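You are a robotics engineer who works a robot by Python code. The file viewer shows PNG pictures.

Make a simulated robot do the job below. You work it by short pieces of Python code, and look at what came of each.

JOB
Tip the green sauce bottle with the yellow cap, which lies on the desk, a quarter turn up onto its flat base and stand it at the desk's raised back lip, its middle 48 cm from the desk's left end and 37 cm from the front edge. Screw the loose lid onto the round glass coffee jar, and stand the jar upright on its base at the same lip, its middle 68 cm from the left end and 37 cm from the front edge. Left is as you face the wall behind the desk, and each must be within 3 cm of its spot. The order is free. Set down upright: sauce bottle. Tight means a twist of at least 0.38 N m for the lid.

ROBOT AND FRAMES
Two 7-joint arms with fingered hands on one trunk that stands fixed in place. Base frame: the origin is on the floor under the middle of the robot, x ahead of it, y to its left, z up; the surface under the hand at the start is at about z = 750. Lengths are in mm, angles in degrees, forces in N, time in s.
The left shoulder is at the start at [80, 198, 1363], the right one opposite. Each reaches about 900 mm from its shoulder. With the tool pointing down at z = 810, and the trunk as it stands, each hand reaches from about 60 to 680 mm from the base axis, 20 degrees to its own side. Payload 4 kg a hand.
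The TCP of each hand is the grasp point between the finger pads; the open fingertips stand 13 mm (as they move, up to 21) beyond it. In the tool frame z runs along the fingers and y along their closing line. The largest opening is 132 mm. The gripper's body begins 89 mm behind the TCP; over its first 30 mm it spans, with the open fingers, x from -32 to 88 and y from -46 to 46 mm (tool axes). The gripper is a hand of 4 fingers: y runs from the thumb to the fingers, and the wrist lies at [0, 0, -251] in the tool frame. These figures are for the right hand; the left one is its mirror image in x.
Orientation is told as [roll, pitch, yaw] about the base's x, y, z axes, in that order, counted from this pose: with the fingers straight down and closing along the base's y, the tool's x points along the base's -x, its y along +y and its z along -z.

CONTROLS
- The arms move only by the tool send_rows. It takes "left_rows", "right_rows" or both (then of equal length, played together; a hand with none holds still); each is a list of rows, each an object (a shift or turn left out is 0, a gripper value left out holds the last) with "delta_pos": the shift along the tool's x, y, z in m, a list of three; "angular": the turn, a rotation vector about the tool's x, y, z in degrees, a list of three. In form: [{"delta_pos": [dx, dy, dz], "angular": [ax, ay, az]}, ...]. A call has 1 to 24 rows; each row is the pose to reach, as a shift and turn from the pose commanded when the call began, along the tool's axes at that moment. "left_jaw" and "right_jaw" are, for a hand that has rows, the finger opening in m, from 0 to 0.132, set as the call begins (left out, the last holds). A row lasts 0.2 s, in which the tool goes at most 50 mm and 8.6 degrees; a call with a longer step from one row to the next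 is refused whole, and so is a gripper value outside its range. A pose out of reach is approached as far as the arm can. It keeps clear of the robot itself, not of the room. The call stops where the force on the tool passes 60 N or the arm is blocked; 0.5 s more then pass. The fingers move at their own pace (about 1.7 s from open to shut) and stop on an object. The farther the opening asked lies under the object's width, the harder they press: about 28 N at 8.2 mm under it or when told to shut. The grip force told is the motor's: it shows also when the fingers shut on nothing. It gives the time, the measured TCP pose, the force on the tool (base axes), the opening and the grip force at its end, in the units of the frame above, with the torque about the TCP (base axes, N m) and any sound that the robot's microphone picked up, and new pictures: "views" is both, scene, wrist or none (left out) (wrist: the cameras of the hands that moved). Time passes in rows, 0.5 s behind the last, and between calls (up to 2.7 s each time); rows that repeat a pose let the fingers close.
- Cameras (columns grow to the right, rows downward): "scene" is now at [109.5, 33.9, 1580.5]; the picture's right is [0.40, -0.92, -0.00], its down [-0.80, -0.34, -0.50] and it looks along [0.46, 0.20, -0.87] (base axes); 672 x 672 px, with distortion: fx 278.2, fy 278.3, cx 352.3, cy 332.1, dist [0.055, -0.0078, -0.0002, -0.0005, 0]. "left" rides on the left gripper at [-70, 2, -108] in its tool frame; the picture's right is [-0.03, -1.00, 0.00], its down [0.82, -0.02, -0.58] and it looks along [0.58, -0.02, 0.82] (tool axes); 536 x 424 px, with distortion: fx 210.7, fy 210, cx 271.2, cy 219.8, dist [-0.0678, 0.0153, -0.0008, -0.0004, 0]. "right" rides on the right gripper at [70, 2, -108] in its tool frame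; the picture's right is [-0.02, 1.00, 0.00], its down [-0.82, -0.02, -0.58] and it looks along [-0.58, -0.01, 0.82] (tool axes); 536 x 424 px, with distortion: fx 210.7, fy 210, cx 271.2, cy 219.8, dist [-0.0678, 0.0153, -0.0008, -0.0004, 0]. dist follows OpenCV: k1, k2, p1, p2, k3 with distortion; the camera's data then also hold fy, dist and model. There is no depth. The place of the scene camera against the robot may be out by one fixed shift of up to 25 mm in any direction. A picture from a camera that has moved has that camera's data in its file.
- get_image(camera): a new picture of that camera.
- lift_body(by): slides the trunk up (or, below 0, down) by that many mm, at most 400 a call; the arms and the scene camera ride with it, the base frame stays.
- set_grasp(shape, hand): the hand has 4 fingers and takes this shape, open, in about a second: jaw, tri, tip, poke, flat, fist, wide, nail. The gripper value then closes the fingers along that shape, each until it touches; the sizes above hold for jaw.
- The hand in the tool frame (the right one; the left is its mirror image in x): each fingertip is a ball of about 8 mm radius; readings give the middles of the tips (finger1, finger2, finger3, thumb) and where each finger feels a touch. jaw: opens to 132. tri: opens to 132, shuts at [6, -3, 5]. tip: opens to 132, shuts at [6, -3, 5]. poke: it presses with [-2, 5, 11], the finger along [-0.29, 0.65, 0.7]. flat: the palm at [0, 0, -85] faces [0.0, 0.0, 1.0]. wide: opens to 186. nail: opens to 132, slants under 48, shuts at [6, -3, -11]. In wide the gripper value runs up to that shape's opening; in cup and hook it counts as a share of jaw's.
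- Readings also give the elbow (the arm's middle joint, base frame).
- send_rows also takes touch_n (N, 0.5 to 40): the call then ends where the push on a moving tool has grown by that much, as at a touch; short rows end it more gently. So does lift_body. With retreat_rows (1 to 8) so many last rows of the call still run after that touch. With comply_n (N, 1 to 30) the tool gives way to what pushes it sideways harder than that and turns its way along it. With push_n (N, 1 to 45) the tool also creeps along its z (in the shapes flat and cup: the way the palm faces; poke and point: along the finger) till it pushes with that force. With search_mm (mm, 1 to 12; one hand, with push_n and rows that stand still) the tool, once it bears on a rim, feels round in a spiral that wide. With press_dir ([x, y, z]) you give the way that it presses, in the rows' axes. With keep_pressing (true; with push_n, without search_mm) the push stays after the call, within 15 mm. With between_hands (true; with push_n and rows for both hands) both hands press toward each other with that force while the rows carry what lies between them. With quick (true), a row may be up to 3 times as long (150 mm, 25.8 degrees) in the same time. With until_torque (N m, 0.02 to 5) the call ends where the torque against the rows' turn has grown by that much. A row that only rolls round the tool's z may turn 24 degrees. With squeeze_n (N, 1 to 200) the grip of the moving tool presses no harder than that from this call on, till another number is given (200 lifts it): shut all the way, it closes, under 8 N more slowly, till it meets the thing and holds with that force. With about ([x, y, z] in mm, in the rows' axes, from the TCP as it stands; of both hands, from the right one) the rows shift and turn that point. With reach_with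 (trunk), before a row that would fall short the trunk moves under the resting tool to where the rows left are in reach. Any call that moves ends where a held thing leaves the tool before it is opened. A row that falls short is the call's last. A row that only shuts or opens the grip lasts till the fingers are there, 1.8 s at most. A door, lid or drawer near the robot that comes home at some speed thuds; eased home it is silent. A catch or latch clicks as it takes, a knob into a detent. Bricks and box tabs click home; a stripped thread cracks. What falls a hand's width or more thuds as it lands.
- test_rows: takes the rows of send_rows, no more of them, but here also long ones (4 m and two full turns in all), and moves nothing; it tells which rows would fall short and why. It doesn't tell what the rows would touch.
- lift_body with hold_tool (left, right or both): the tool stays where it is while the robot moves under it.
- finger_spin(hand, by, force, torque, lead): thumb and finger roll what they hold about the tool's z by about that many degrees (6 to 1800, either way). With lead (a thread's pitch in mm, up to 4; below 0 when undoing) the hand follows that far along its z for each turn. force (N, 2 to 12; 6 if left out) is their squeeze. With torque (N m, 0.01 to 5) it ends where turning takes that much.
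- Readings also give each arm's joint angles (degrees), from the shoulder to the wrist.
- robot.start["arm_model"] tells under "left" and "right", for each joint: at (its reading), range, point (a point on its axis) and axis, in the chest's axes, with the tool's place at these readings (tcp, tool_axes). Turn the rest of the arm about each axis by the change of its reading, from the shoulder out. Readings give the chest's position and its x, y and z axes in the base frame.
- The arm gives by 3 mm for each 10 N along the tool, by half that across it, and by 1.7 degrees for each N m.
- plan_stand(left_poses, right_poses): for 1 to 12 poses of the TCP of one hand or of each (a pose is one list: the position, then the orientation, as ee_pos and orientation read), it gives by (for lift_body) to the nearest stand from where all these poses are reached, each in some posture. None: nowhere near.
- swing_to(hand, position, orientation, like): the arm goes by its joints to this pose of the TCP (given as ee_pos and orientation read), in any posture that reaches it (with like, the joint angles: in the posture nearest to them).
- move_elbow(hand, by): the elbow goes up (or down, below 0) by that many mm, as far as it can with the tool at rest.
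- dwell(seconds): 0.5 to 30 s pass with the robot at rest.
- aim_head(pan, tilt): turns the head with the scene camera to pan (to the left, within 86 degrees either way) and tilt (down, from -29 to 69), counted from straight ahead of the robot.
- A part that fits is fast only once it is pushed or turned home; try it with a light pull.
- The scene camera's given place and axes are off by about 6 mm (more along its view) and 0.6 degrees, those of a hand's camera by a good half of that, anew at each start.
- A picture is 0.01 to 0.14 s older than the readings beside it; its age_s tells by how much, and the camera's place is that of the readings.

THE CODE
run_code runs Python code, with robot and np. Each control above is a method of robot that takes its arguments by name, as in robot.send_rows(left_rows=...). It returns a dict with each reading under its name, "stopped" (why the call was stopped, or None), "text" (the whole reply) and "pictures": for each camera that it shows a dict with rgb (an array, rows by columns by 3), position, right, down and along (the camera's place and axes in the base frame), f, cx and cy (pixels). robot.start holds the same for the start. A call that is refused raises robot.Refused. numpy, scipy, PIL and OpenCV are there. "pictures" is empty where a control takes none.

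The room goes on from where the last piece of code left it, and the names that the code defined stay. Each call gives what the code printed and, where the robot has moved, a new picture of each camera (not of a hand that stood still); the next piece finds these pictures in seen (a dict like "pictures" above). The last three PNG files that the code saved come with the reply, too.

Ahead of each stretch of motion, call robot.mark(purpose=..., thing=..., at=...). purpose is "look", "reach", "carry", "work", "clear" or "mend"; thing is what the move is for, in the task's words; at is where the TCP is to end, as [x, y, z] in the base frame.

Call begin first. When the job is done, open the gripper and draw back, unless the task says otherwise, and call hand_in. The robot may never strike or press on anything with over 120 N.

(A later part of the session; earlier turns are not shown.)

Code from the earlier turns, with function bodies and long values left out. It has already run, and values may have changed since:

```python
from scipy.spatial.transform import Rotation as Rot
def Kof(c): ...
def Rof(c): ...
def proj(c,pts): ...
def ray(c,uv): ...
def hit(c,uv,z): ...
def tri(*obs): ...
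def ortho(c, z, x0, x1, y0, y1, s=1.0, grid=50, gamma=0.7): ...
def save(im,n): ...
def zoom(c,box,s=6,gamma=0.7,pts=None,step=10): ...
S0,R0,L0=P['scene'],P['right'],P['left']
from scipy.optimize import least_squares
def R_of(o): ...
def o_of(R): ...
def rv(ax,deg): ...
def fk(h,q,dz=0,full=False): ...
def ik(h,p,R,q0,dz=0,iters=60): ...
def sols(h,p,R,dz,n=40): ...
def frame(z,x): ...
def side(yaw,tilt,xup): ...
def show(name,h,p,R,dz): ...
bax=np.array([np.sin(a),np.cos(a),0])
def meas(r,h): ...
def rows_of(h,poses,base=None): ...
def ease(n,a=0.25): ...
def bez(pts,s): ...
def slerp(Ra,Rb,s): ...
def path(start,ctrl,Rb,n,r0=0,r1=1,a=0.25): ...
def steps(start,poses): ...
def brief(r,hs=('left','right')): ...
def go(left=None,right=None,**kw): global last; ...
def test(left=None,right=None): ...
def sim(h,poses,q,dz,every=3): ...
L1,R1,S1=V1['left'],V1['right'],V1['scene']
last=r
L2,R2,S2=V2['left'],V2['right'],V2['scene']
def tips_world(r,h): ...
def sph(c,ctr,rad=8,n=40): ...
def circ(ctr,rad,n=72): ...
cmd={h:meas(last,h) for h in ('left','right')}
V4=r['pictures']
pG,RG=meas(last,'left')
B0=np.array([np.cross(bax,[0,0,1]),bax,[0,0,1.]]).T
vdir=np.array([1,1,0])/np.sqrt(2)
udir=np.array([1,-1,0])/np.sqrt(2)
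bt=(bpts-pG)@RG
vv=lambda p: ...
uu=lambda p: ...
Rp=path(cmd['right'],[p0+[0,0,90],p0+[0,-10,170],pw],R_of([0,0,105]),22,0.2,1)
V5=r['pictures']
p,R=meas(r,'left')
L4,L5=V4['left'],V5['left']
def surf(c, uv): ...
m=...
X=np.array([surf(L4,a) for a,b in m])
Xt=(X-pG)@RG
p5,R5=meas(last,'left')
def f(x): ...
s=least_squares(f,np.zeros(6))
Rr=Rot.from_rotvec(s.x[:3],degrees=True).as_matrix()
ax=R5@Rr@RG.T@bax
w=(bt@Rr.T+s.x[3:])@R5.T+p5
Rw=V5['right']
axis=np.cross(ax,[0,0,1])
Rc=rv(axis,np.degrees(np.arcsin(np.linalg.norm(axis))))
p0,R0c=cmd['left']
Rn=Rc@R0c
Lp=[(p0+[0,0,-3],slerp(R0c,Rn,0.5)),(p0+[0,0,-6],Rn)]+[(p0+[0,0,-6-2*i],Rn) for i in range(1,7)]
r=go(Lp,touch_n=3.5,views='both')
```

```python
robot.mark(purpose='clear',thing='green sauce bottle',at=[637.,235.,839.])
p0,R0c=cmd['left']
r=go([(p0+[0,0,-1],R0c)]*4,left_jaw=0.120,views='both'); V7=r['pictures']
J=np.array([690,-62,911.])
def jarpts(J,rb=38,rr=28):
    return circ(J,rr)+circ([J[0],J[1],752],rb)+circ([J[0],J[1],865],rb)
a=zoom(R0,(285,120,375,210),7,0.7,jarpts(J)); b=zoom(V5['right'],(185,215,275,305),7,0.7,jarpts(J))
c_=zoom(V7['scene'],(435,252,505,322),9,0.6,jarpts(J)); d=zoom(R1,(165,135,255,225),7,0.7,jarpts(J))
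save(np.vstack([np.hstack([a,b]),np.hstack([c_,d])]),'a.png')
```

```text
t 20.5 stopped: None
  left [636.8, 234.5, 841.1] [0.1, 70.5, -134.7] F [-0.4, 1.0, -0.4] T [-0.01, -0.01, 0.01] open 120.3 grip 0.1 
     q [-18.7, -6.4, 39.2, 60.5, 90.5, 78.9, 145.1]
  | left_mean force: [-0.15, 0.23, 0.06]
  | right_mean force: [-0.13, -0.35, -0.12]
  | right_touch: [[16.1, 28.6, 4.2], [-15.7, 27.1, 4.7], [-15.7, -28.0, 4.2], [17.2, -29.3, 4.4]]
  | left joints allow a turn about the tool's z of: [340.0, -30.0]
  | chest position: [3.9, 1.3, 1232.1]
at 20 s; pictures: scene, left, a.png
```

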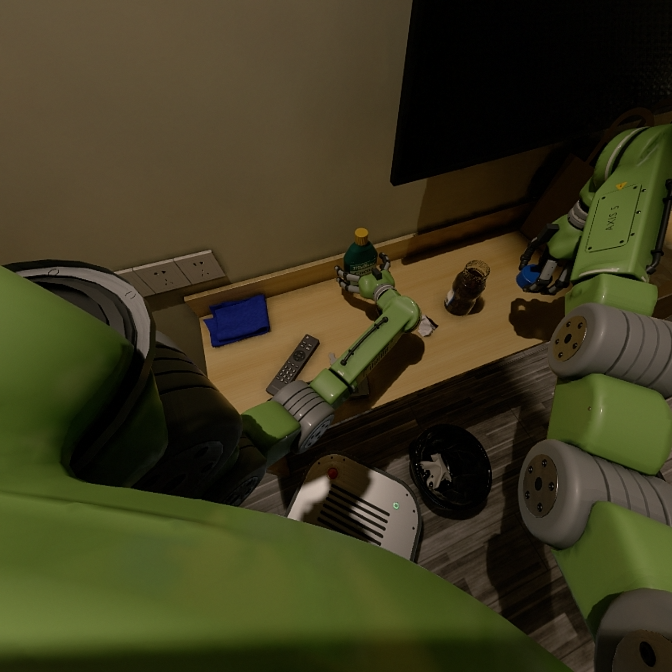

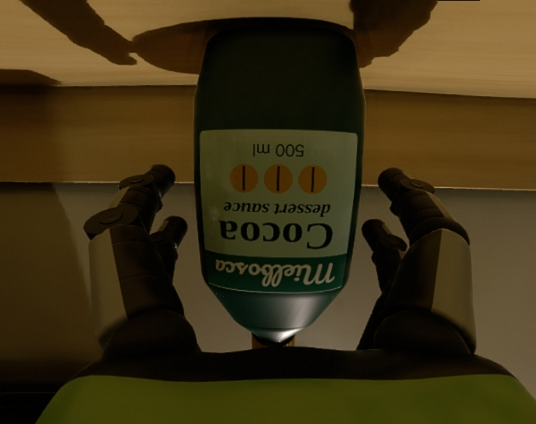

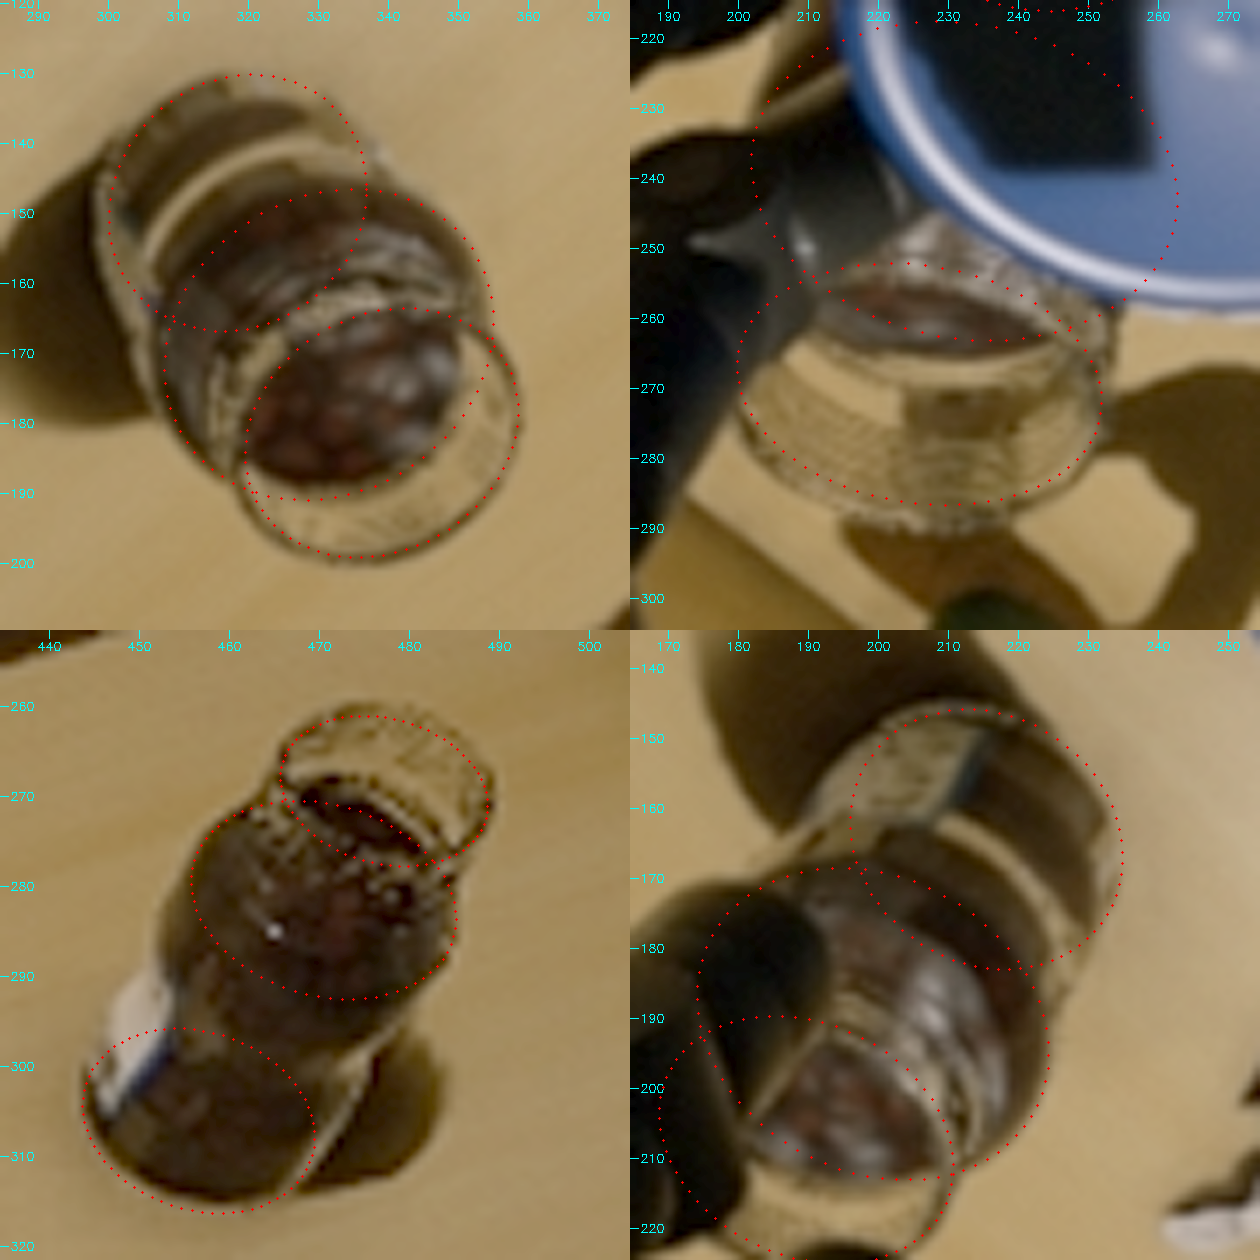

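```python
cmd['left']=meas(last,'left'); test([cmd['left']]); print(np.round(tips_world(last,'left'),1))
Rj=side(-10,12,True); hdir=np.array([np.cos(np.radians(-10)),np.sin(np.radians(-10)),0])
pj=np.array([690,-62,842.])-3*hdir
pre=pj-75*Rj[:,2]
p0,R0c=cmd['left']
Lp=path(cmd['left'],[p0-90*R0c[:,2],p0-150*R0c[:,2]+[0,0,-15],[520,40,880],pre-60*Rj[:,2],pre],Rj,18,0.15,0.95,a=0.2)
print(steps(cmd['left'],Lp))
hp=np.array([[sx*18,sy*y,z] for sx in(-1,1) for sy in(-1,1) for y,z in ((68,5),(76,-20),(72,-45),(45,-85))],float)
for p,R in Lp:
    w=hp@R.T+p; du=np.maximum(np.abs(uu(w)-480)-47,0); dv=np.maximum(np.abs(vv(w)-370)-30,0)
    print(p.round(0),'bottle',(np.hypot(du,dv).min()-8).round(0),'jar',(np.linalg.norm(w[:,:2]-J[:2],axis=1).min()-48).round(0),'cam',(p+R@[-88,0,-110]).round(0))
test(Lp); q=sim('left',Lp,last['left_joint angles'],-130)
```

```text
every row is in reach
left fingertips at the last pose, as now bent (base frame): [[686.0, 186.0, 822.0], [694.0, 194.0, 856.0], [597.0, 291.0, 855.0], [588.0, 283.0, 821.0]]
[[684.8 185.2 823.1]
 [693.8 193.4 856.2]
 [596.5 290.1 856.4]
 [587.2 282.2 820.8]]
(np.float64(24.7), np.float64(4.5))
[631. 229. 844.] bottle 13.0 jar 162.0 cam [537. 134. 798.]
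[621. 218. 849.] bottle 12.0 jar 154.0 cam [527. 124. 803.]
[606. 203. 855.] bottle 13.0 jar 144.0 cam [512. 108. 809.]
[591. 184. 861.] bottle 25.0 jar 134.0 cam [494.  93. 814.]
[577. 166. 866.] bottle 39.0 jar 127.0 cam [474.  82. 817.]
[566. 146. 869.] bottle 55.0 jar 118.0 cam [457.  71. 820.]
[557. 125. 872.] bottle 70.0 jar 109.0 cam [443.  59. 821.]
[550. 104. 873.] bottle 86.0 jar 101.0 cam [433.  47. 821.]
[547.  81. 874.] bottle 99.0 jar 90.0 cam [425.  34. 820.]
[546.  59. 874.] bottle 112.0 jar 82.0 cam [422.  21. 819.]
[548.  36. 873.] bottle 122.0 jar 76.0 cam [422.   9. 817.]
[553.  15. 872.] bottle 130.0 jar 71.0 cam [426.  -3. 814.]
[561.  -5. 870.] bottle 136.0 jar 69.0 cam [434. -12. 810.]
[572. -22. 867.] bottle 143.0 jar 66.0 cam [445. -19. 806.]
[586. -36. 864.] bottle 149.0 jar 63.0 cam [460. -23. 802.]
[600. -44. 861.] bottle 149.0 jar 58.0 cam [475. -23. 798.]
[609. -48. 859.] bottle 150.0 jar 52.0 cam [486. -26. 796.]
[615. -49. 858.] bottle 149.0 jar 48.0 cam [491. -27. 794.]
every row is in reach
left fingertips at the last pose, as now bent (base frame): [[604.0, -116.0, 840.0], [612.0, -117.0, 875.0], [636.0, 18.0, 875.0], [628.0, 20.0, 838.0]]
0 [631. 229. 844.] [-20.  -7.  40.  61.  90.  80. 145.] 0.0 0.0
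3 [591. 184. 861.] [-27. -14.  44.  67.  86.  89. 141.] 0.0 0.0
6 [557. 125. 872.] [-35. -25.  46.  77.  89.  82. 141.] 0.0 0.0
9 [546.  59. 874.] [-42. -28.  46.  81.  92.  73. 143.] 0.0 0.0
12 [561.  -5. 870.] [-42. -26.  44.  78.  99.  57. 144.] 0.0 0.0
15 [600. -44. 861.] [-36. -21.  42.  72. 112.  35. 142.] 0.0 0.0
17 [615. -49. 858.] [-35. -17.  41.  69. 112.  33. 143.] 0.0 0.0
at 20 s; pictures: scene
```

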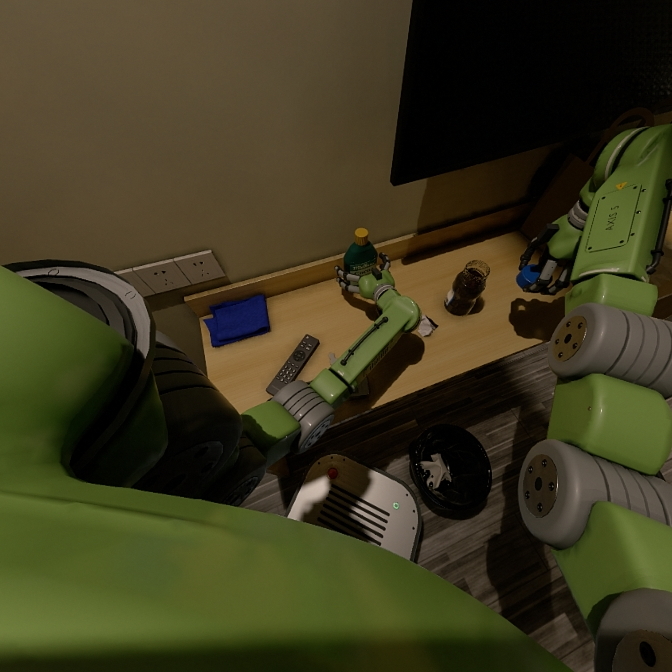

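```python
robot.mark(purpose='reach',thing='round glass coffee jar',at=[float(x) for x in pre])
r=go(Lp,views='both'); V8=r['pictures']
L8=V8['left']
J=np.array([690,-62,914.])
save(np.hstack([zoom(L8,(170,40,380,360),3,0.5,step=20),zoom(L8,(170,40,380,360),3,0.5,jarpts(J,39),20)]),'a.png')
```

```text
t 24.6 stopped: None
  left [614.9, -48.0, 858.1] [1.3, 78.0, 171.2] F [0.3, 0.3, -0.4] T [0.03, 0.01, -0.01] open 120.4 grip 0.1 
     q [-34.8, -17.0, 38.7, 71.7, 113.8, 33.7, 141.1]
  | right_touch: [[16.2, 28.7, 5.2], [-16.0, 27.1, 5.0], [-16.1, -28.2, 3.2], [15.9, -29.0, 3.7]]
  | left joints allow a turn about the tool's z of: [360.0, -40.0]
  | chest position: [3.6, 1.0, 1232.1]
at 25 s; pictures: scene, left, a.png
```

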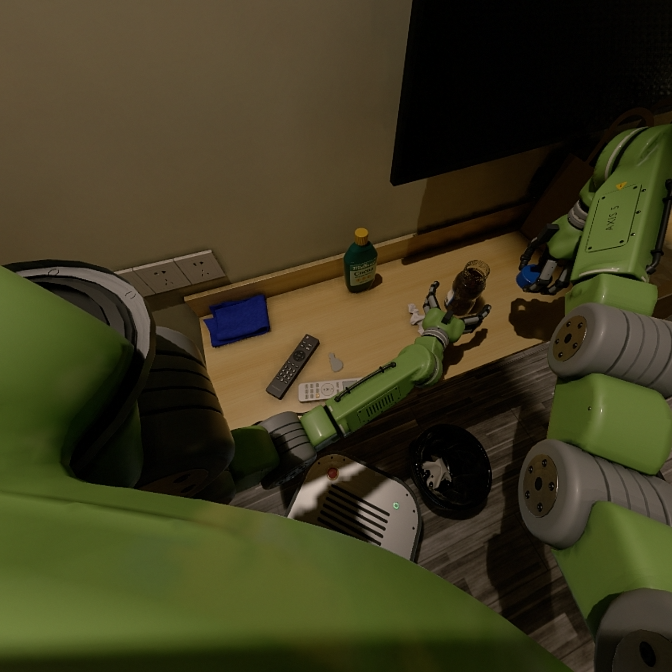

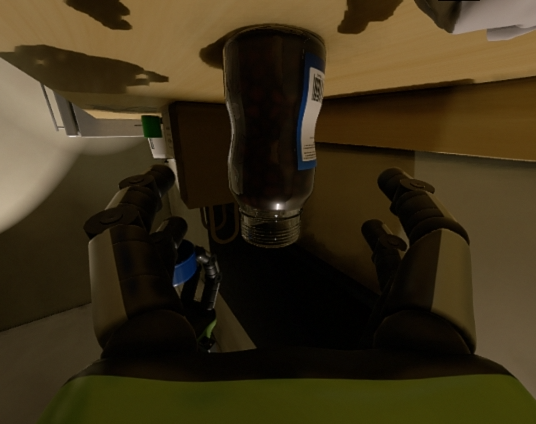

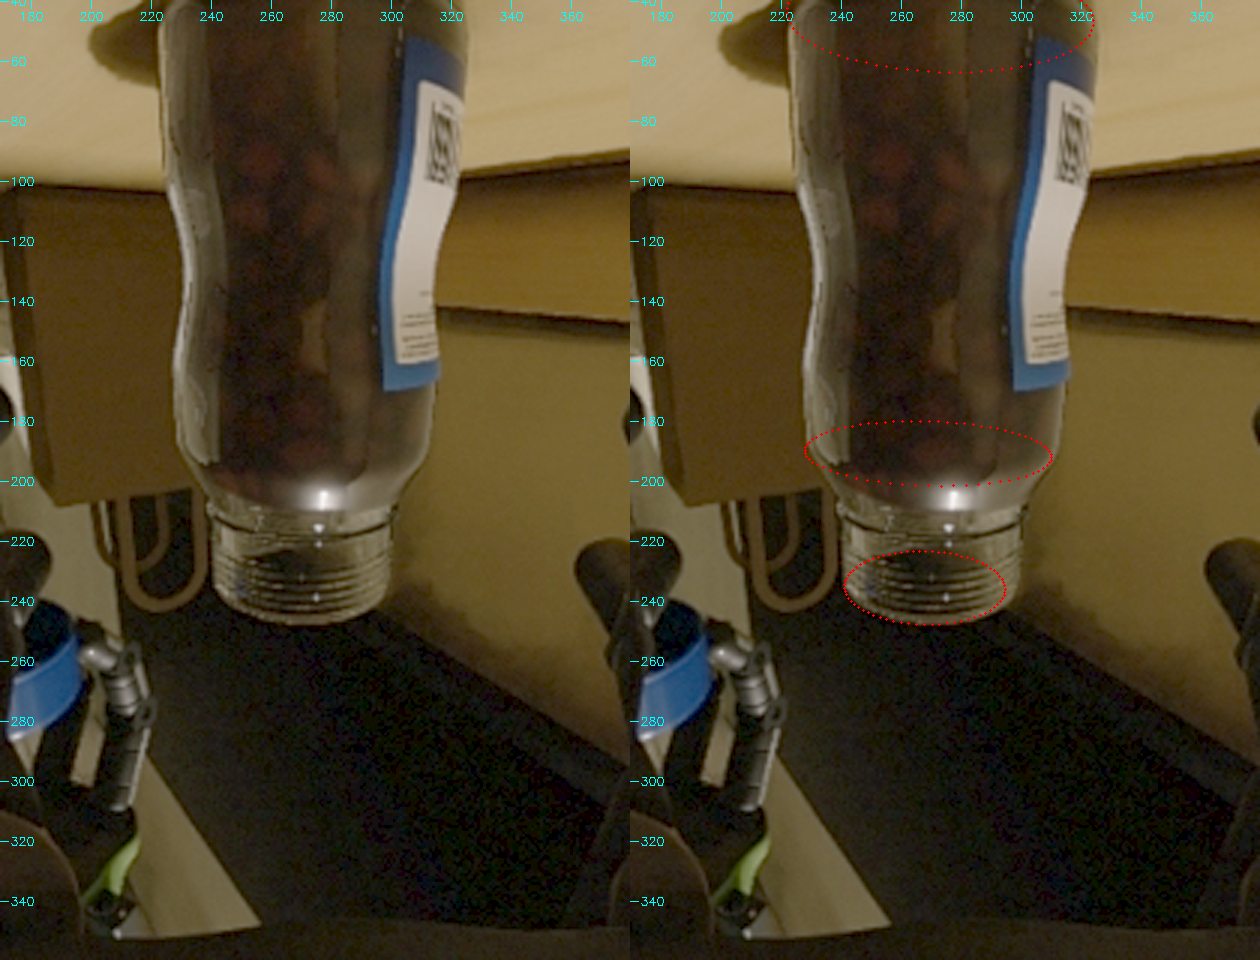

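```python
def sil(c,uv,J):
    d=ray(c,uv); o=c['position']; t=((J[:2]-o[:2])@d[:2])/(d[:2]@d[:2]); p=o+t*d
    s=np.sign(d[0]*(p-J)[1]-d[1]*(p-J)[0]); return round(p[2],1), round(s*np.linalg.norm((p-J)[:2]),1)
for a,b in [((222.5,50),(325.5,50)),((223,80),(324,80)),((225,100),(322,100)),((229,115),(317.5,115)),((230.5,130),(315,130)),((229.5,145),(314.7,145)),((227.5,160),(316,160)),((227.5,175),(314.5,175)),((228.5,188),(312.5,188)),((233,200),(306,200)),((238.5,210),(301,210)),((240.5,222),(299.5,222)),((240.5,233),(299,233))]:
    print(sil(L8,a,J),sil(L8,b,J))
print(L8['position'])
save(zoom(L8,(330,0,536,80),6,0.6,circ([565,0,750],20),20),'a.png')
save(np.hstack([ortho(V8['scene'],750,520,680,-60,100,4,20),ortho(R0,750,520,680,-60,100,4,20)]),'b.png')
save(np.hstack([ortho(R2,750,520,680,-60,100,4,20),ortho(V4['right'],750,520,680,-60,100,4,20)]),'c.png')
```

```text
(np.float64(756.0), np.float64(-38.7)) (np.float64(753.6), np.float64(40.3))
(np.float64(776.1), np.float64(-39.2)) (np.float64(773.7), np.float64(41.3))
(np.float64(790.3), np.float64(-38.2)) (np.float64(787.9), np.float64(41.2))
(np.float64(801.3), np.float64(-35.4)) (np.float64(799.1), np.float64(38.8))
(np.float64(813.0), np.float64(-34.6)) (np.float64(810.8), np.float64(37.9))
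(np.float64(825.2), np.float64(-35.9)) (np.float64(822.9), np.float64(38.9))
(np.float64(837.9), np.float64(-38.1)) (np.float64(835.4), np.float64(41.3))
(np.float64(851.2), np.float64(-38.7)) (np.float64(848.6), np.float64(41.4))
(np.float64(863.3), np.float64(-38.4)) (np.float64(860.7), np.float64(40.8))
(np.float64(875.3), np.float64(-34.7)) (np.float64(873.1), np.float64(36.0))
(np.float64(886.0), np.float64(-29.8)) (np.float64(883.9), np.float64(32.1))
(np.float64(899.1), np.float64(-28.2)) (np.float64(896.8), np.float64(31.7))
(np.float64(911.5), np.float64(-28.5)) (np.float64(909.1), np.float64(32.2))
[495.1 -28.2 812.7]
at 25 s; pictures: a.png, b.png, c.png
```

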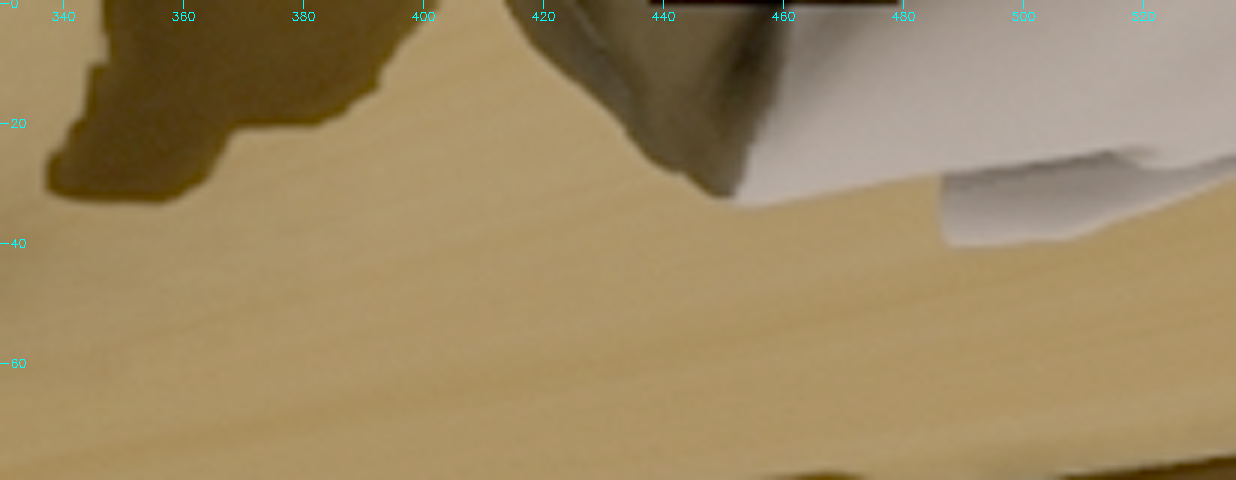

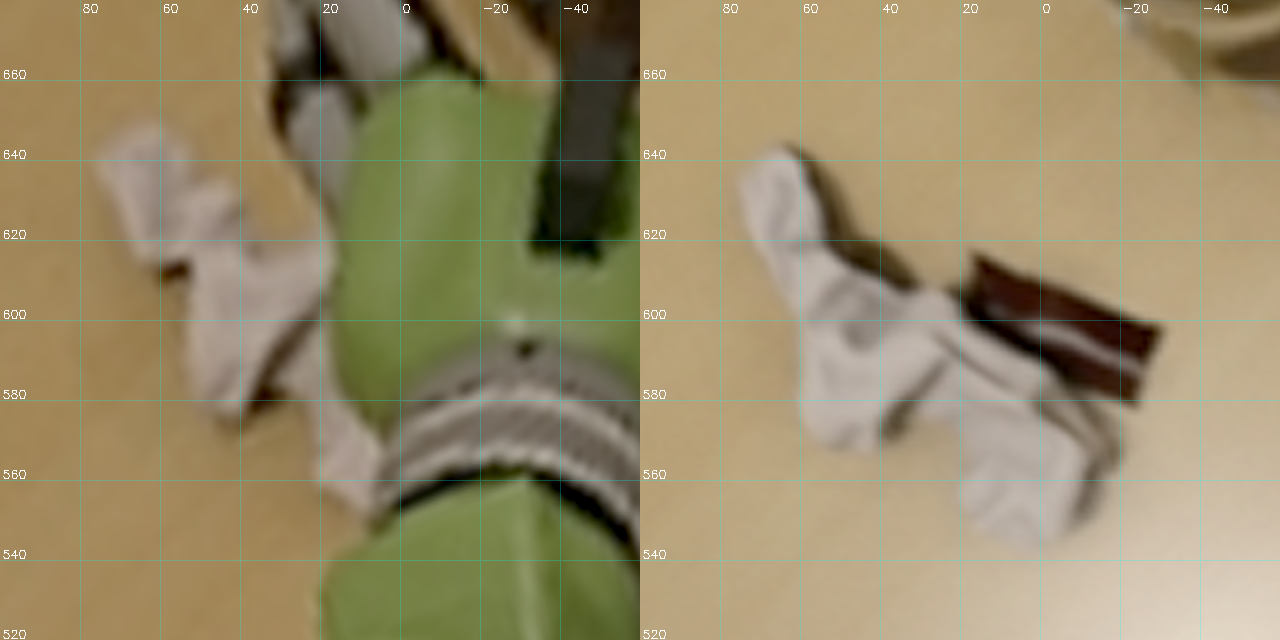

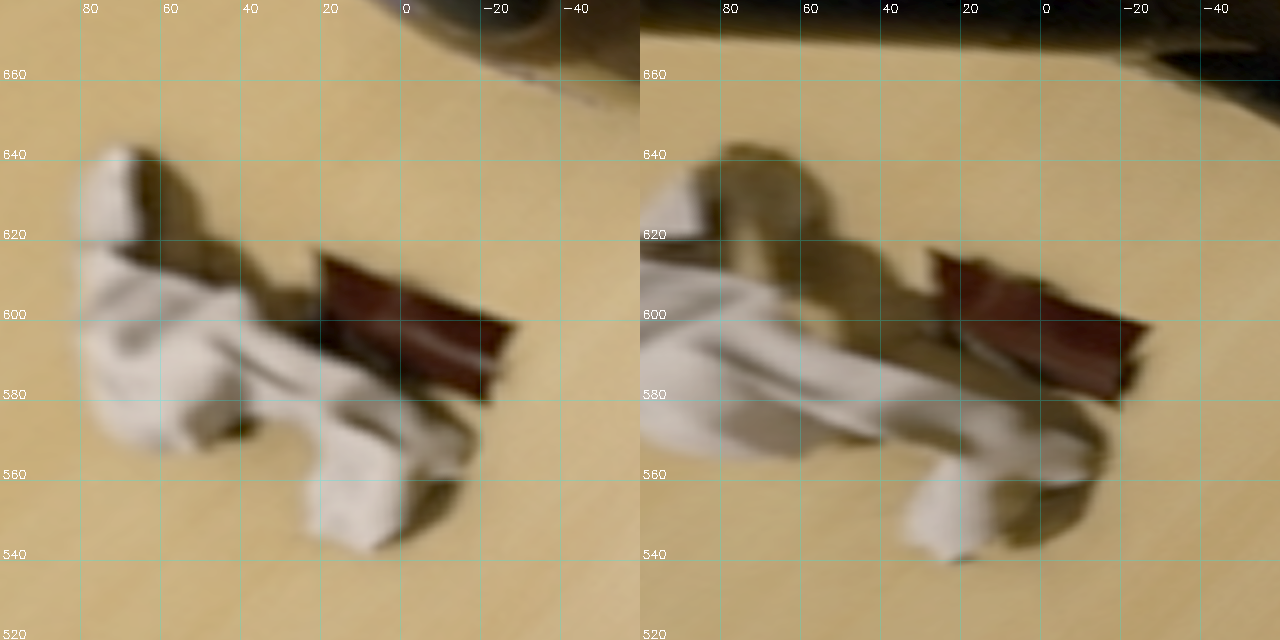

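```python
J=np.array([690,-63,913.])
pj=np.array([690,-63,843.])-3.5*hdir
Lp=path(cmd['left'],[pj],Rj,6,a=0.4)
robot.mark(purpose='reach',thing='round glass coffee jar',at=[float(x) for x in pj])
r=go(Lp,left_jaw=0.102,views='both'); V9=r['pictures']
L9=V9['left']
print(np.round(tips_world(last,'left'),1),np.mean(tips_world(last,'left'),0))
save(zoom(L9,(130,0,430,380),3,0.5,jarpts(J,39.7,29.5)+sum([sph(L9,t) for t in tips_world(last,'left')],[]),20),'a.png')
```

```text
t 27.0 stopped: None
  left [685.7, -61.8, 844.3] [1.3, 77.8, 171.2] F [0.5, 0.3, -0.5] T [0.0, 0.0, -0.01] open 100.7 grip 0.1 
     q [-31.0, 0.1, 30.4, 58.7, 112.3, 27.3, 146.4]
  | right_touch: [[16.3, 29.2, 5.0], [-16.5, 26.5, 4.7], [-15.5, -27.9, 3.9], [15.9, -27.7, 4.2]]
  | left joints allow a turn about the tool's z of: [360.0, -30.0]
  | chest position: [3.9, 0.9, 1232.1]
[[ 677.2 -119.   826.6]
 [ 684.4 -121.1  861.5]
 [ 704.7   -4.9  860.8]
 [ 696.6   -4.1  823.4]] [690.73 -62.27 843.11]
at 27 s; pictures: scene, left, a.png
```

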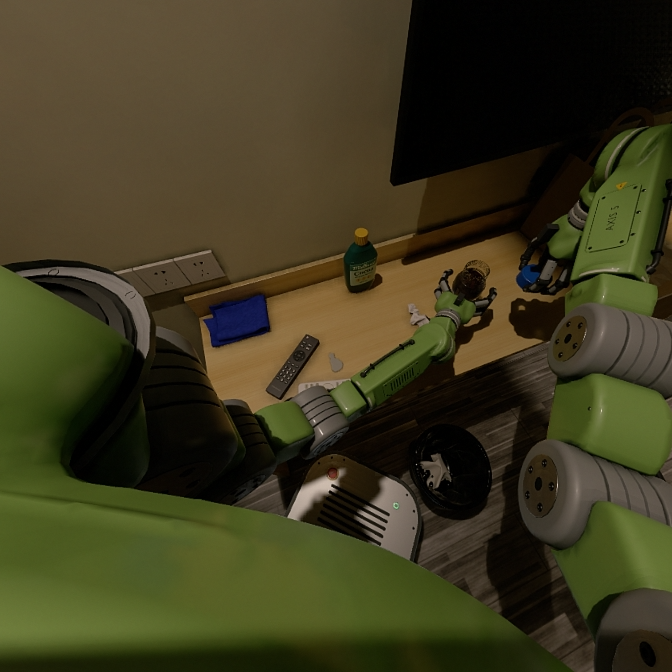

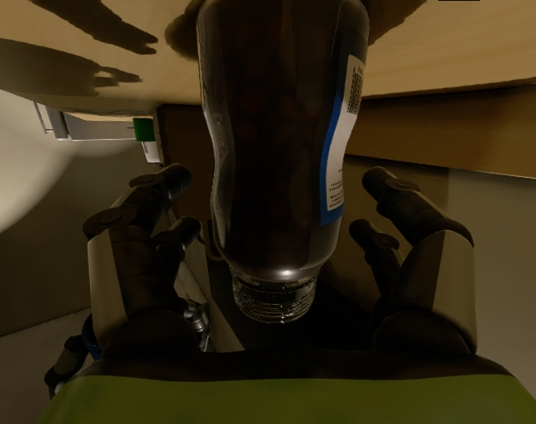

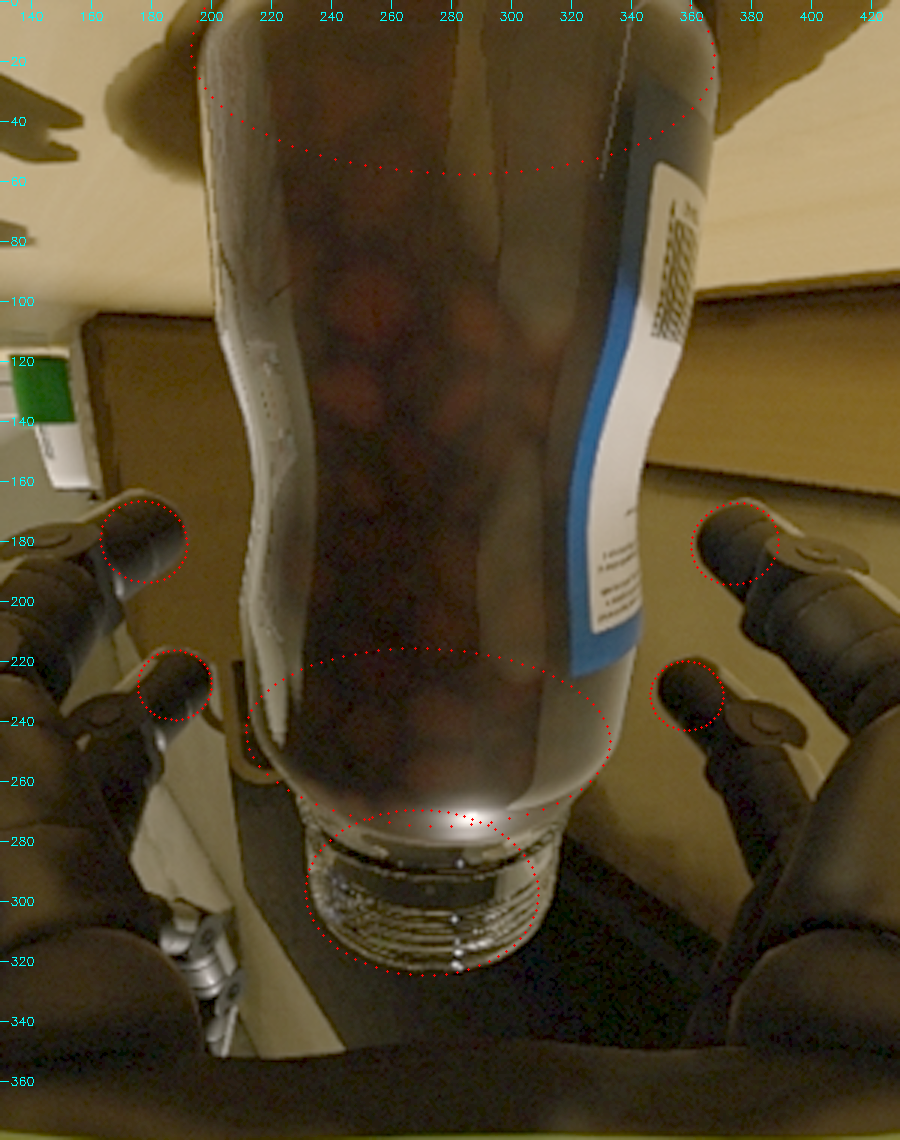

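```python
robot.mark(purpose='reach',thing='round glass coffee jar',at=[float(x) for x in pj])
r=go([cmd['left']]*5,left_jaw=0.0,views='both'); V10=r['pictures']
L10=V10['left']
print(np.round(tips_world(last,'left'),1),np.mean(tips_world(last,'left'),0))
save(np.hstack([zoom(L9,(180,0,390,340),3,0.5,jarpts(J,39.7,29.5),20),zoom(L10,(180,0,390,340),3,0.5,jarpts(J,39.7,29.5),20)]),'a.png')
R10=robot.get_image(camera='right')['pictures']['right']
save(np.hstack([zoom(V5['right'],(185,215,275,305),7,0.7,jarpts(J,39.7,29.5)),zoom(R10,(185,215,275,305),7,0.7,jarpts(J,39.7,29.5))]),'b.png')
```

```text
t 30.1 stopped: None
  left [685.6, -61.7, 844.1] [0.8, 77.7, 170.9] F [0.7, 0.2, -0.4] T [0.09, 0.04, 0.0] open 67.1 grip 27.9 
     q [-31.0, 0.0, 30.7, 58.6, 112.7, 27.4, 146.0]
  | left_mean force: [0.41, -0.08, 0.13]
  | left_touch: [[-19.1, 37.6, 5.5], [18.4, 37.7, 4.5], [18.1, -40.0, 3.7], [-18.1, -36.2, 5.8]]
  | right_mean force: [0.1, -0.15, 0.11]
  | right_touch: [[16.0, 28.6, 5.3], [-15.7, 26.9, 5.2], [-16.8, -27.8, 4.1], [15.6, -28.4, 4.1]]
  | left joints allow a turn about the tool's z of: [360.0, -30.0]
  | chest position: [4.0, 0.9, 1232.1]
[[ 679.2 -103.4  824.9]
 [ 686.6 -105.8  861.6]
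 [ 701.9  -20.4  860.9]
 [ 692.3  -20.9  824.4]] [689.99 -62.62 842.97]
at 30 s; pictures: scene, left, a.png, b.png
```

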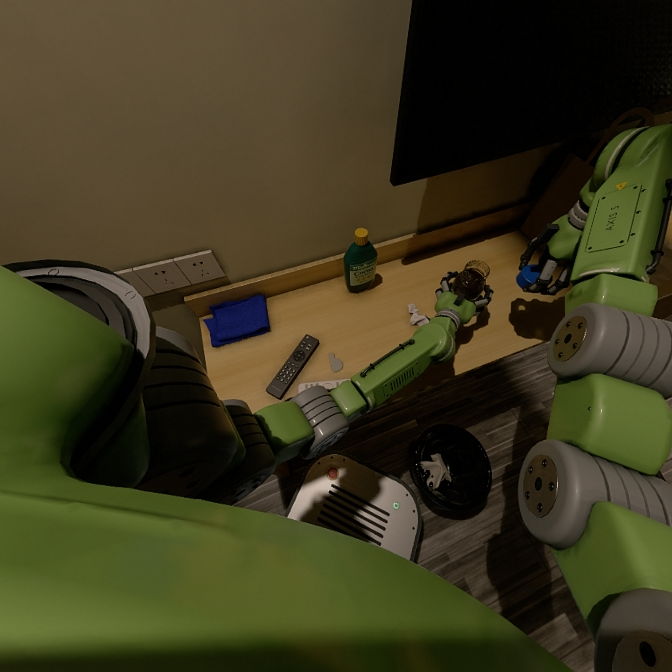

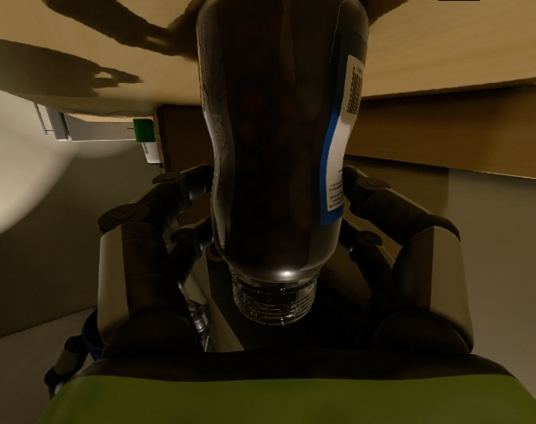

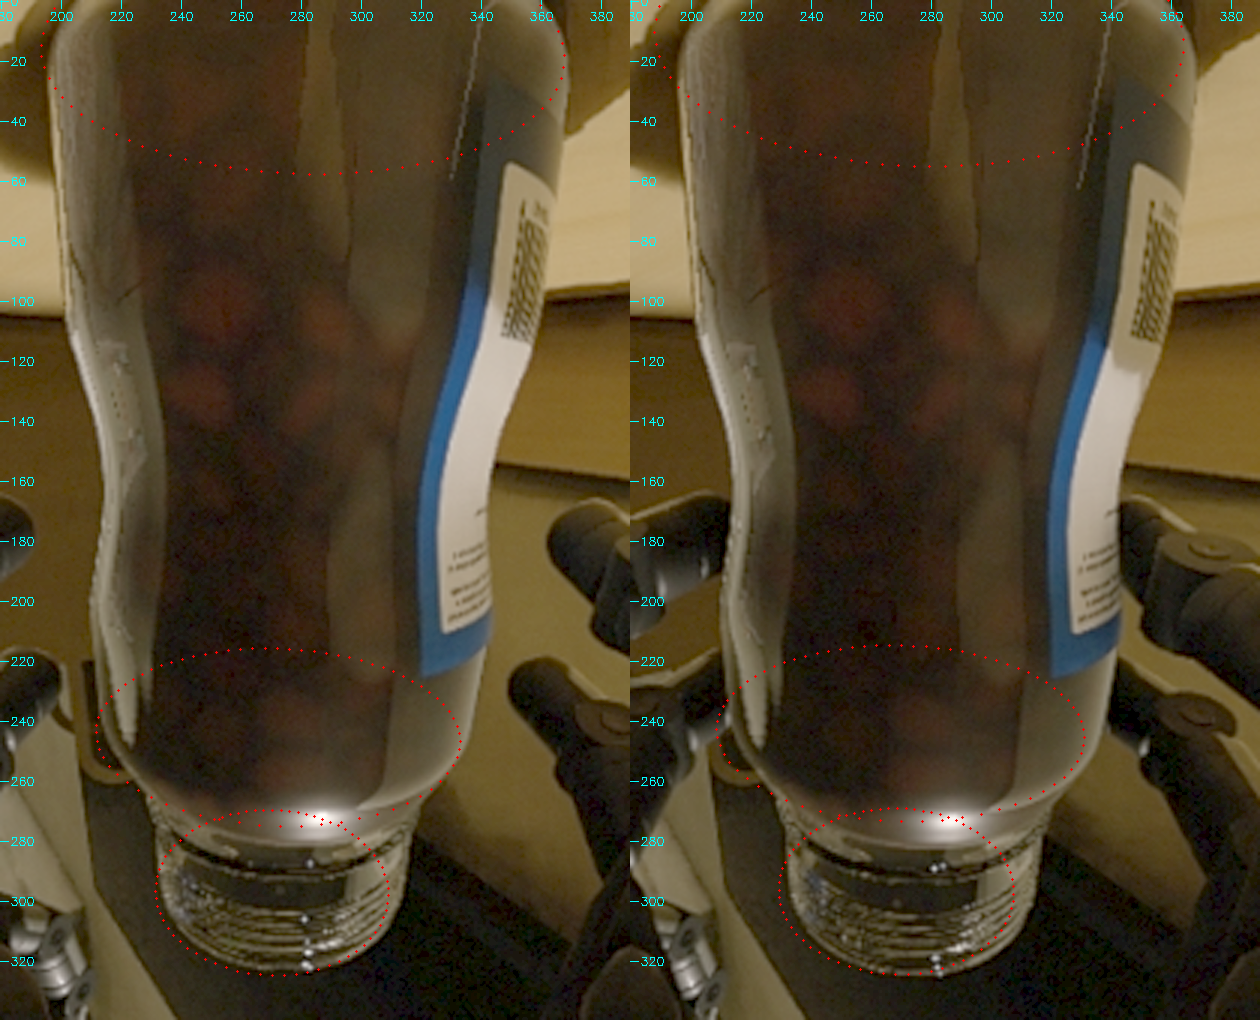

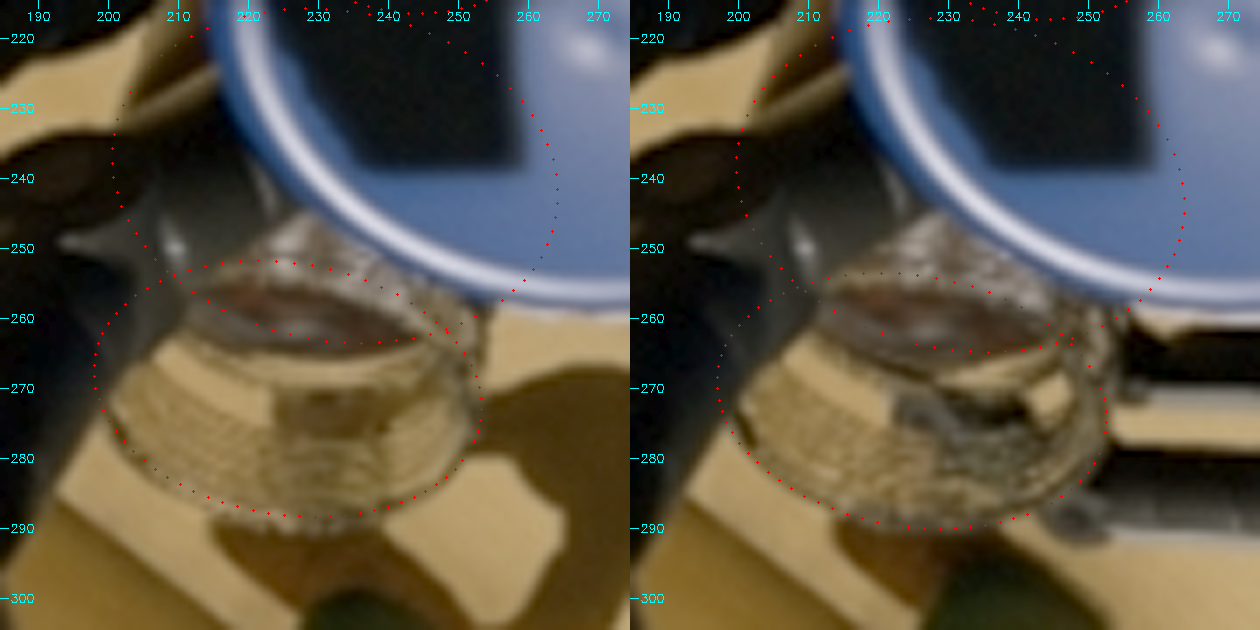

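```python
Rs=R_of([0,0,210]); hv=np.array([689.5,-62.7,938.])
Rp=path(cmd['right'],[[686,-100,960],hv+[0,0,16],hv],Rs,16,0,0.95,a=0.2)
print(steps(cmd['right'],Rp))
t=robot.test_rows(right_rows=rows_of('right',Rp))['text']; print(t)
if 'every row is in reach' in t:
    robot.mark(purpose='carry',thing='loose lid',at=[float(x) for x in hv])
    r=go(right=Rp,views='both'); V11=r['pictures']
    L11=robot.get_image(camera='left')['pictures']['left']
    brief(r,['left'])
    save(zoom(L11,(200,250,350,370),8,0.5),'a.png')
    save(zoom(V11['right'],(170,100,380,290),5,0.6,jarpts(J,39.7,29.5)),'b.png')
    save(zoom(V11['scene'],(435,232,525,322),10,0.6),'c.png')
```

```text
(np.float64(14.4), np.float64(8.1))
every row is in reach
right fingertips at the last pose, as now bent (base frame): [[720.0, -80.0, 933.0], [688.0, -97.0, 934.0], [657.0, -42.0, 934.0], [688.0, -23.0, 934.0]]
t 33.8 stopped: None
  right [688.6, -59.8, 939.3] [-0.4, 0.3, -149.8] F [0.0, -0.1, -0.2] T [0.03, -0.02, -0.01] open 50.2 grip 28.2 
     q [-12.6, 58.7, 29.2, 12.5, 136.9, 124.6, -151.2]
  | left_touch: [[-17.9, 36.8, 5.1], [17.9, 38.1, 3.0], [18.2, -39.5, 4.0], [-17.6, -36.4, 6.2]]
  | right_touch: [[15.7, 28.7, 5.3], [-15.9, 27.3, 4.5], [-16.4, -28.5, 5.0], [16.4, -28.8, 3.9]]
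  | right joints allow a turn about the tool's z of: [330.0, -20.0]
  | chest position: [3.8, -0.2, 1229.3]
t 33.8 stopped: None
  left [685.5, -61.4, 844.1] [1.2, 77.7, 171.3] F [1.0, -1.2, 0.6] T [0.04, 0.07, 0.01] open 67.1 grip 28.0 
     q [-31.0, -1.2, 33.4, 57.0, 112.6, 27.4, 146.1]
  | left_touch: [[-17.9, 36.8, 5.1], [17.9, 38.1, 3.0], [18.2, -39.5, 4.0], [-17.6, -36.4, 6.2]]
  | right_touch: [[15.7, 28.7, 5.3], [-15.9, 27.3, 4.5], [-16.4, -28.5, 5.0], [16.4, -28.8, 3.9]]
  | right joints allow a turn about the tool's z of: [330.0, -20.0]
  | chest position: [3.8, -0.2, 1229.3]
at 34 s; pictures: scene, right, a.png, b.png, c.png
```

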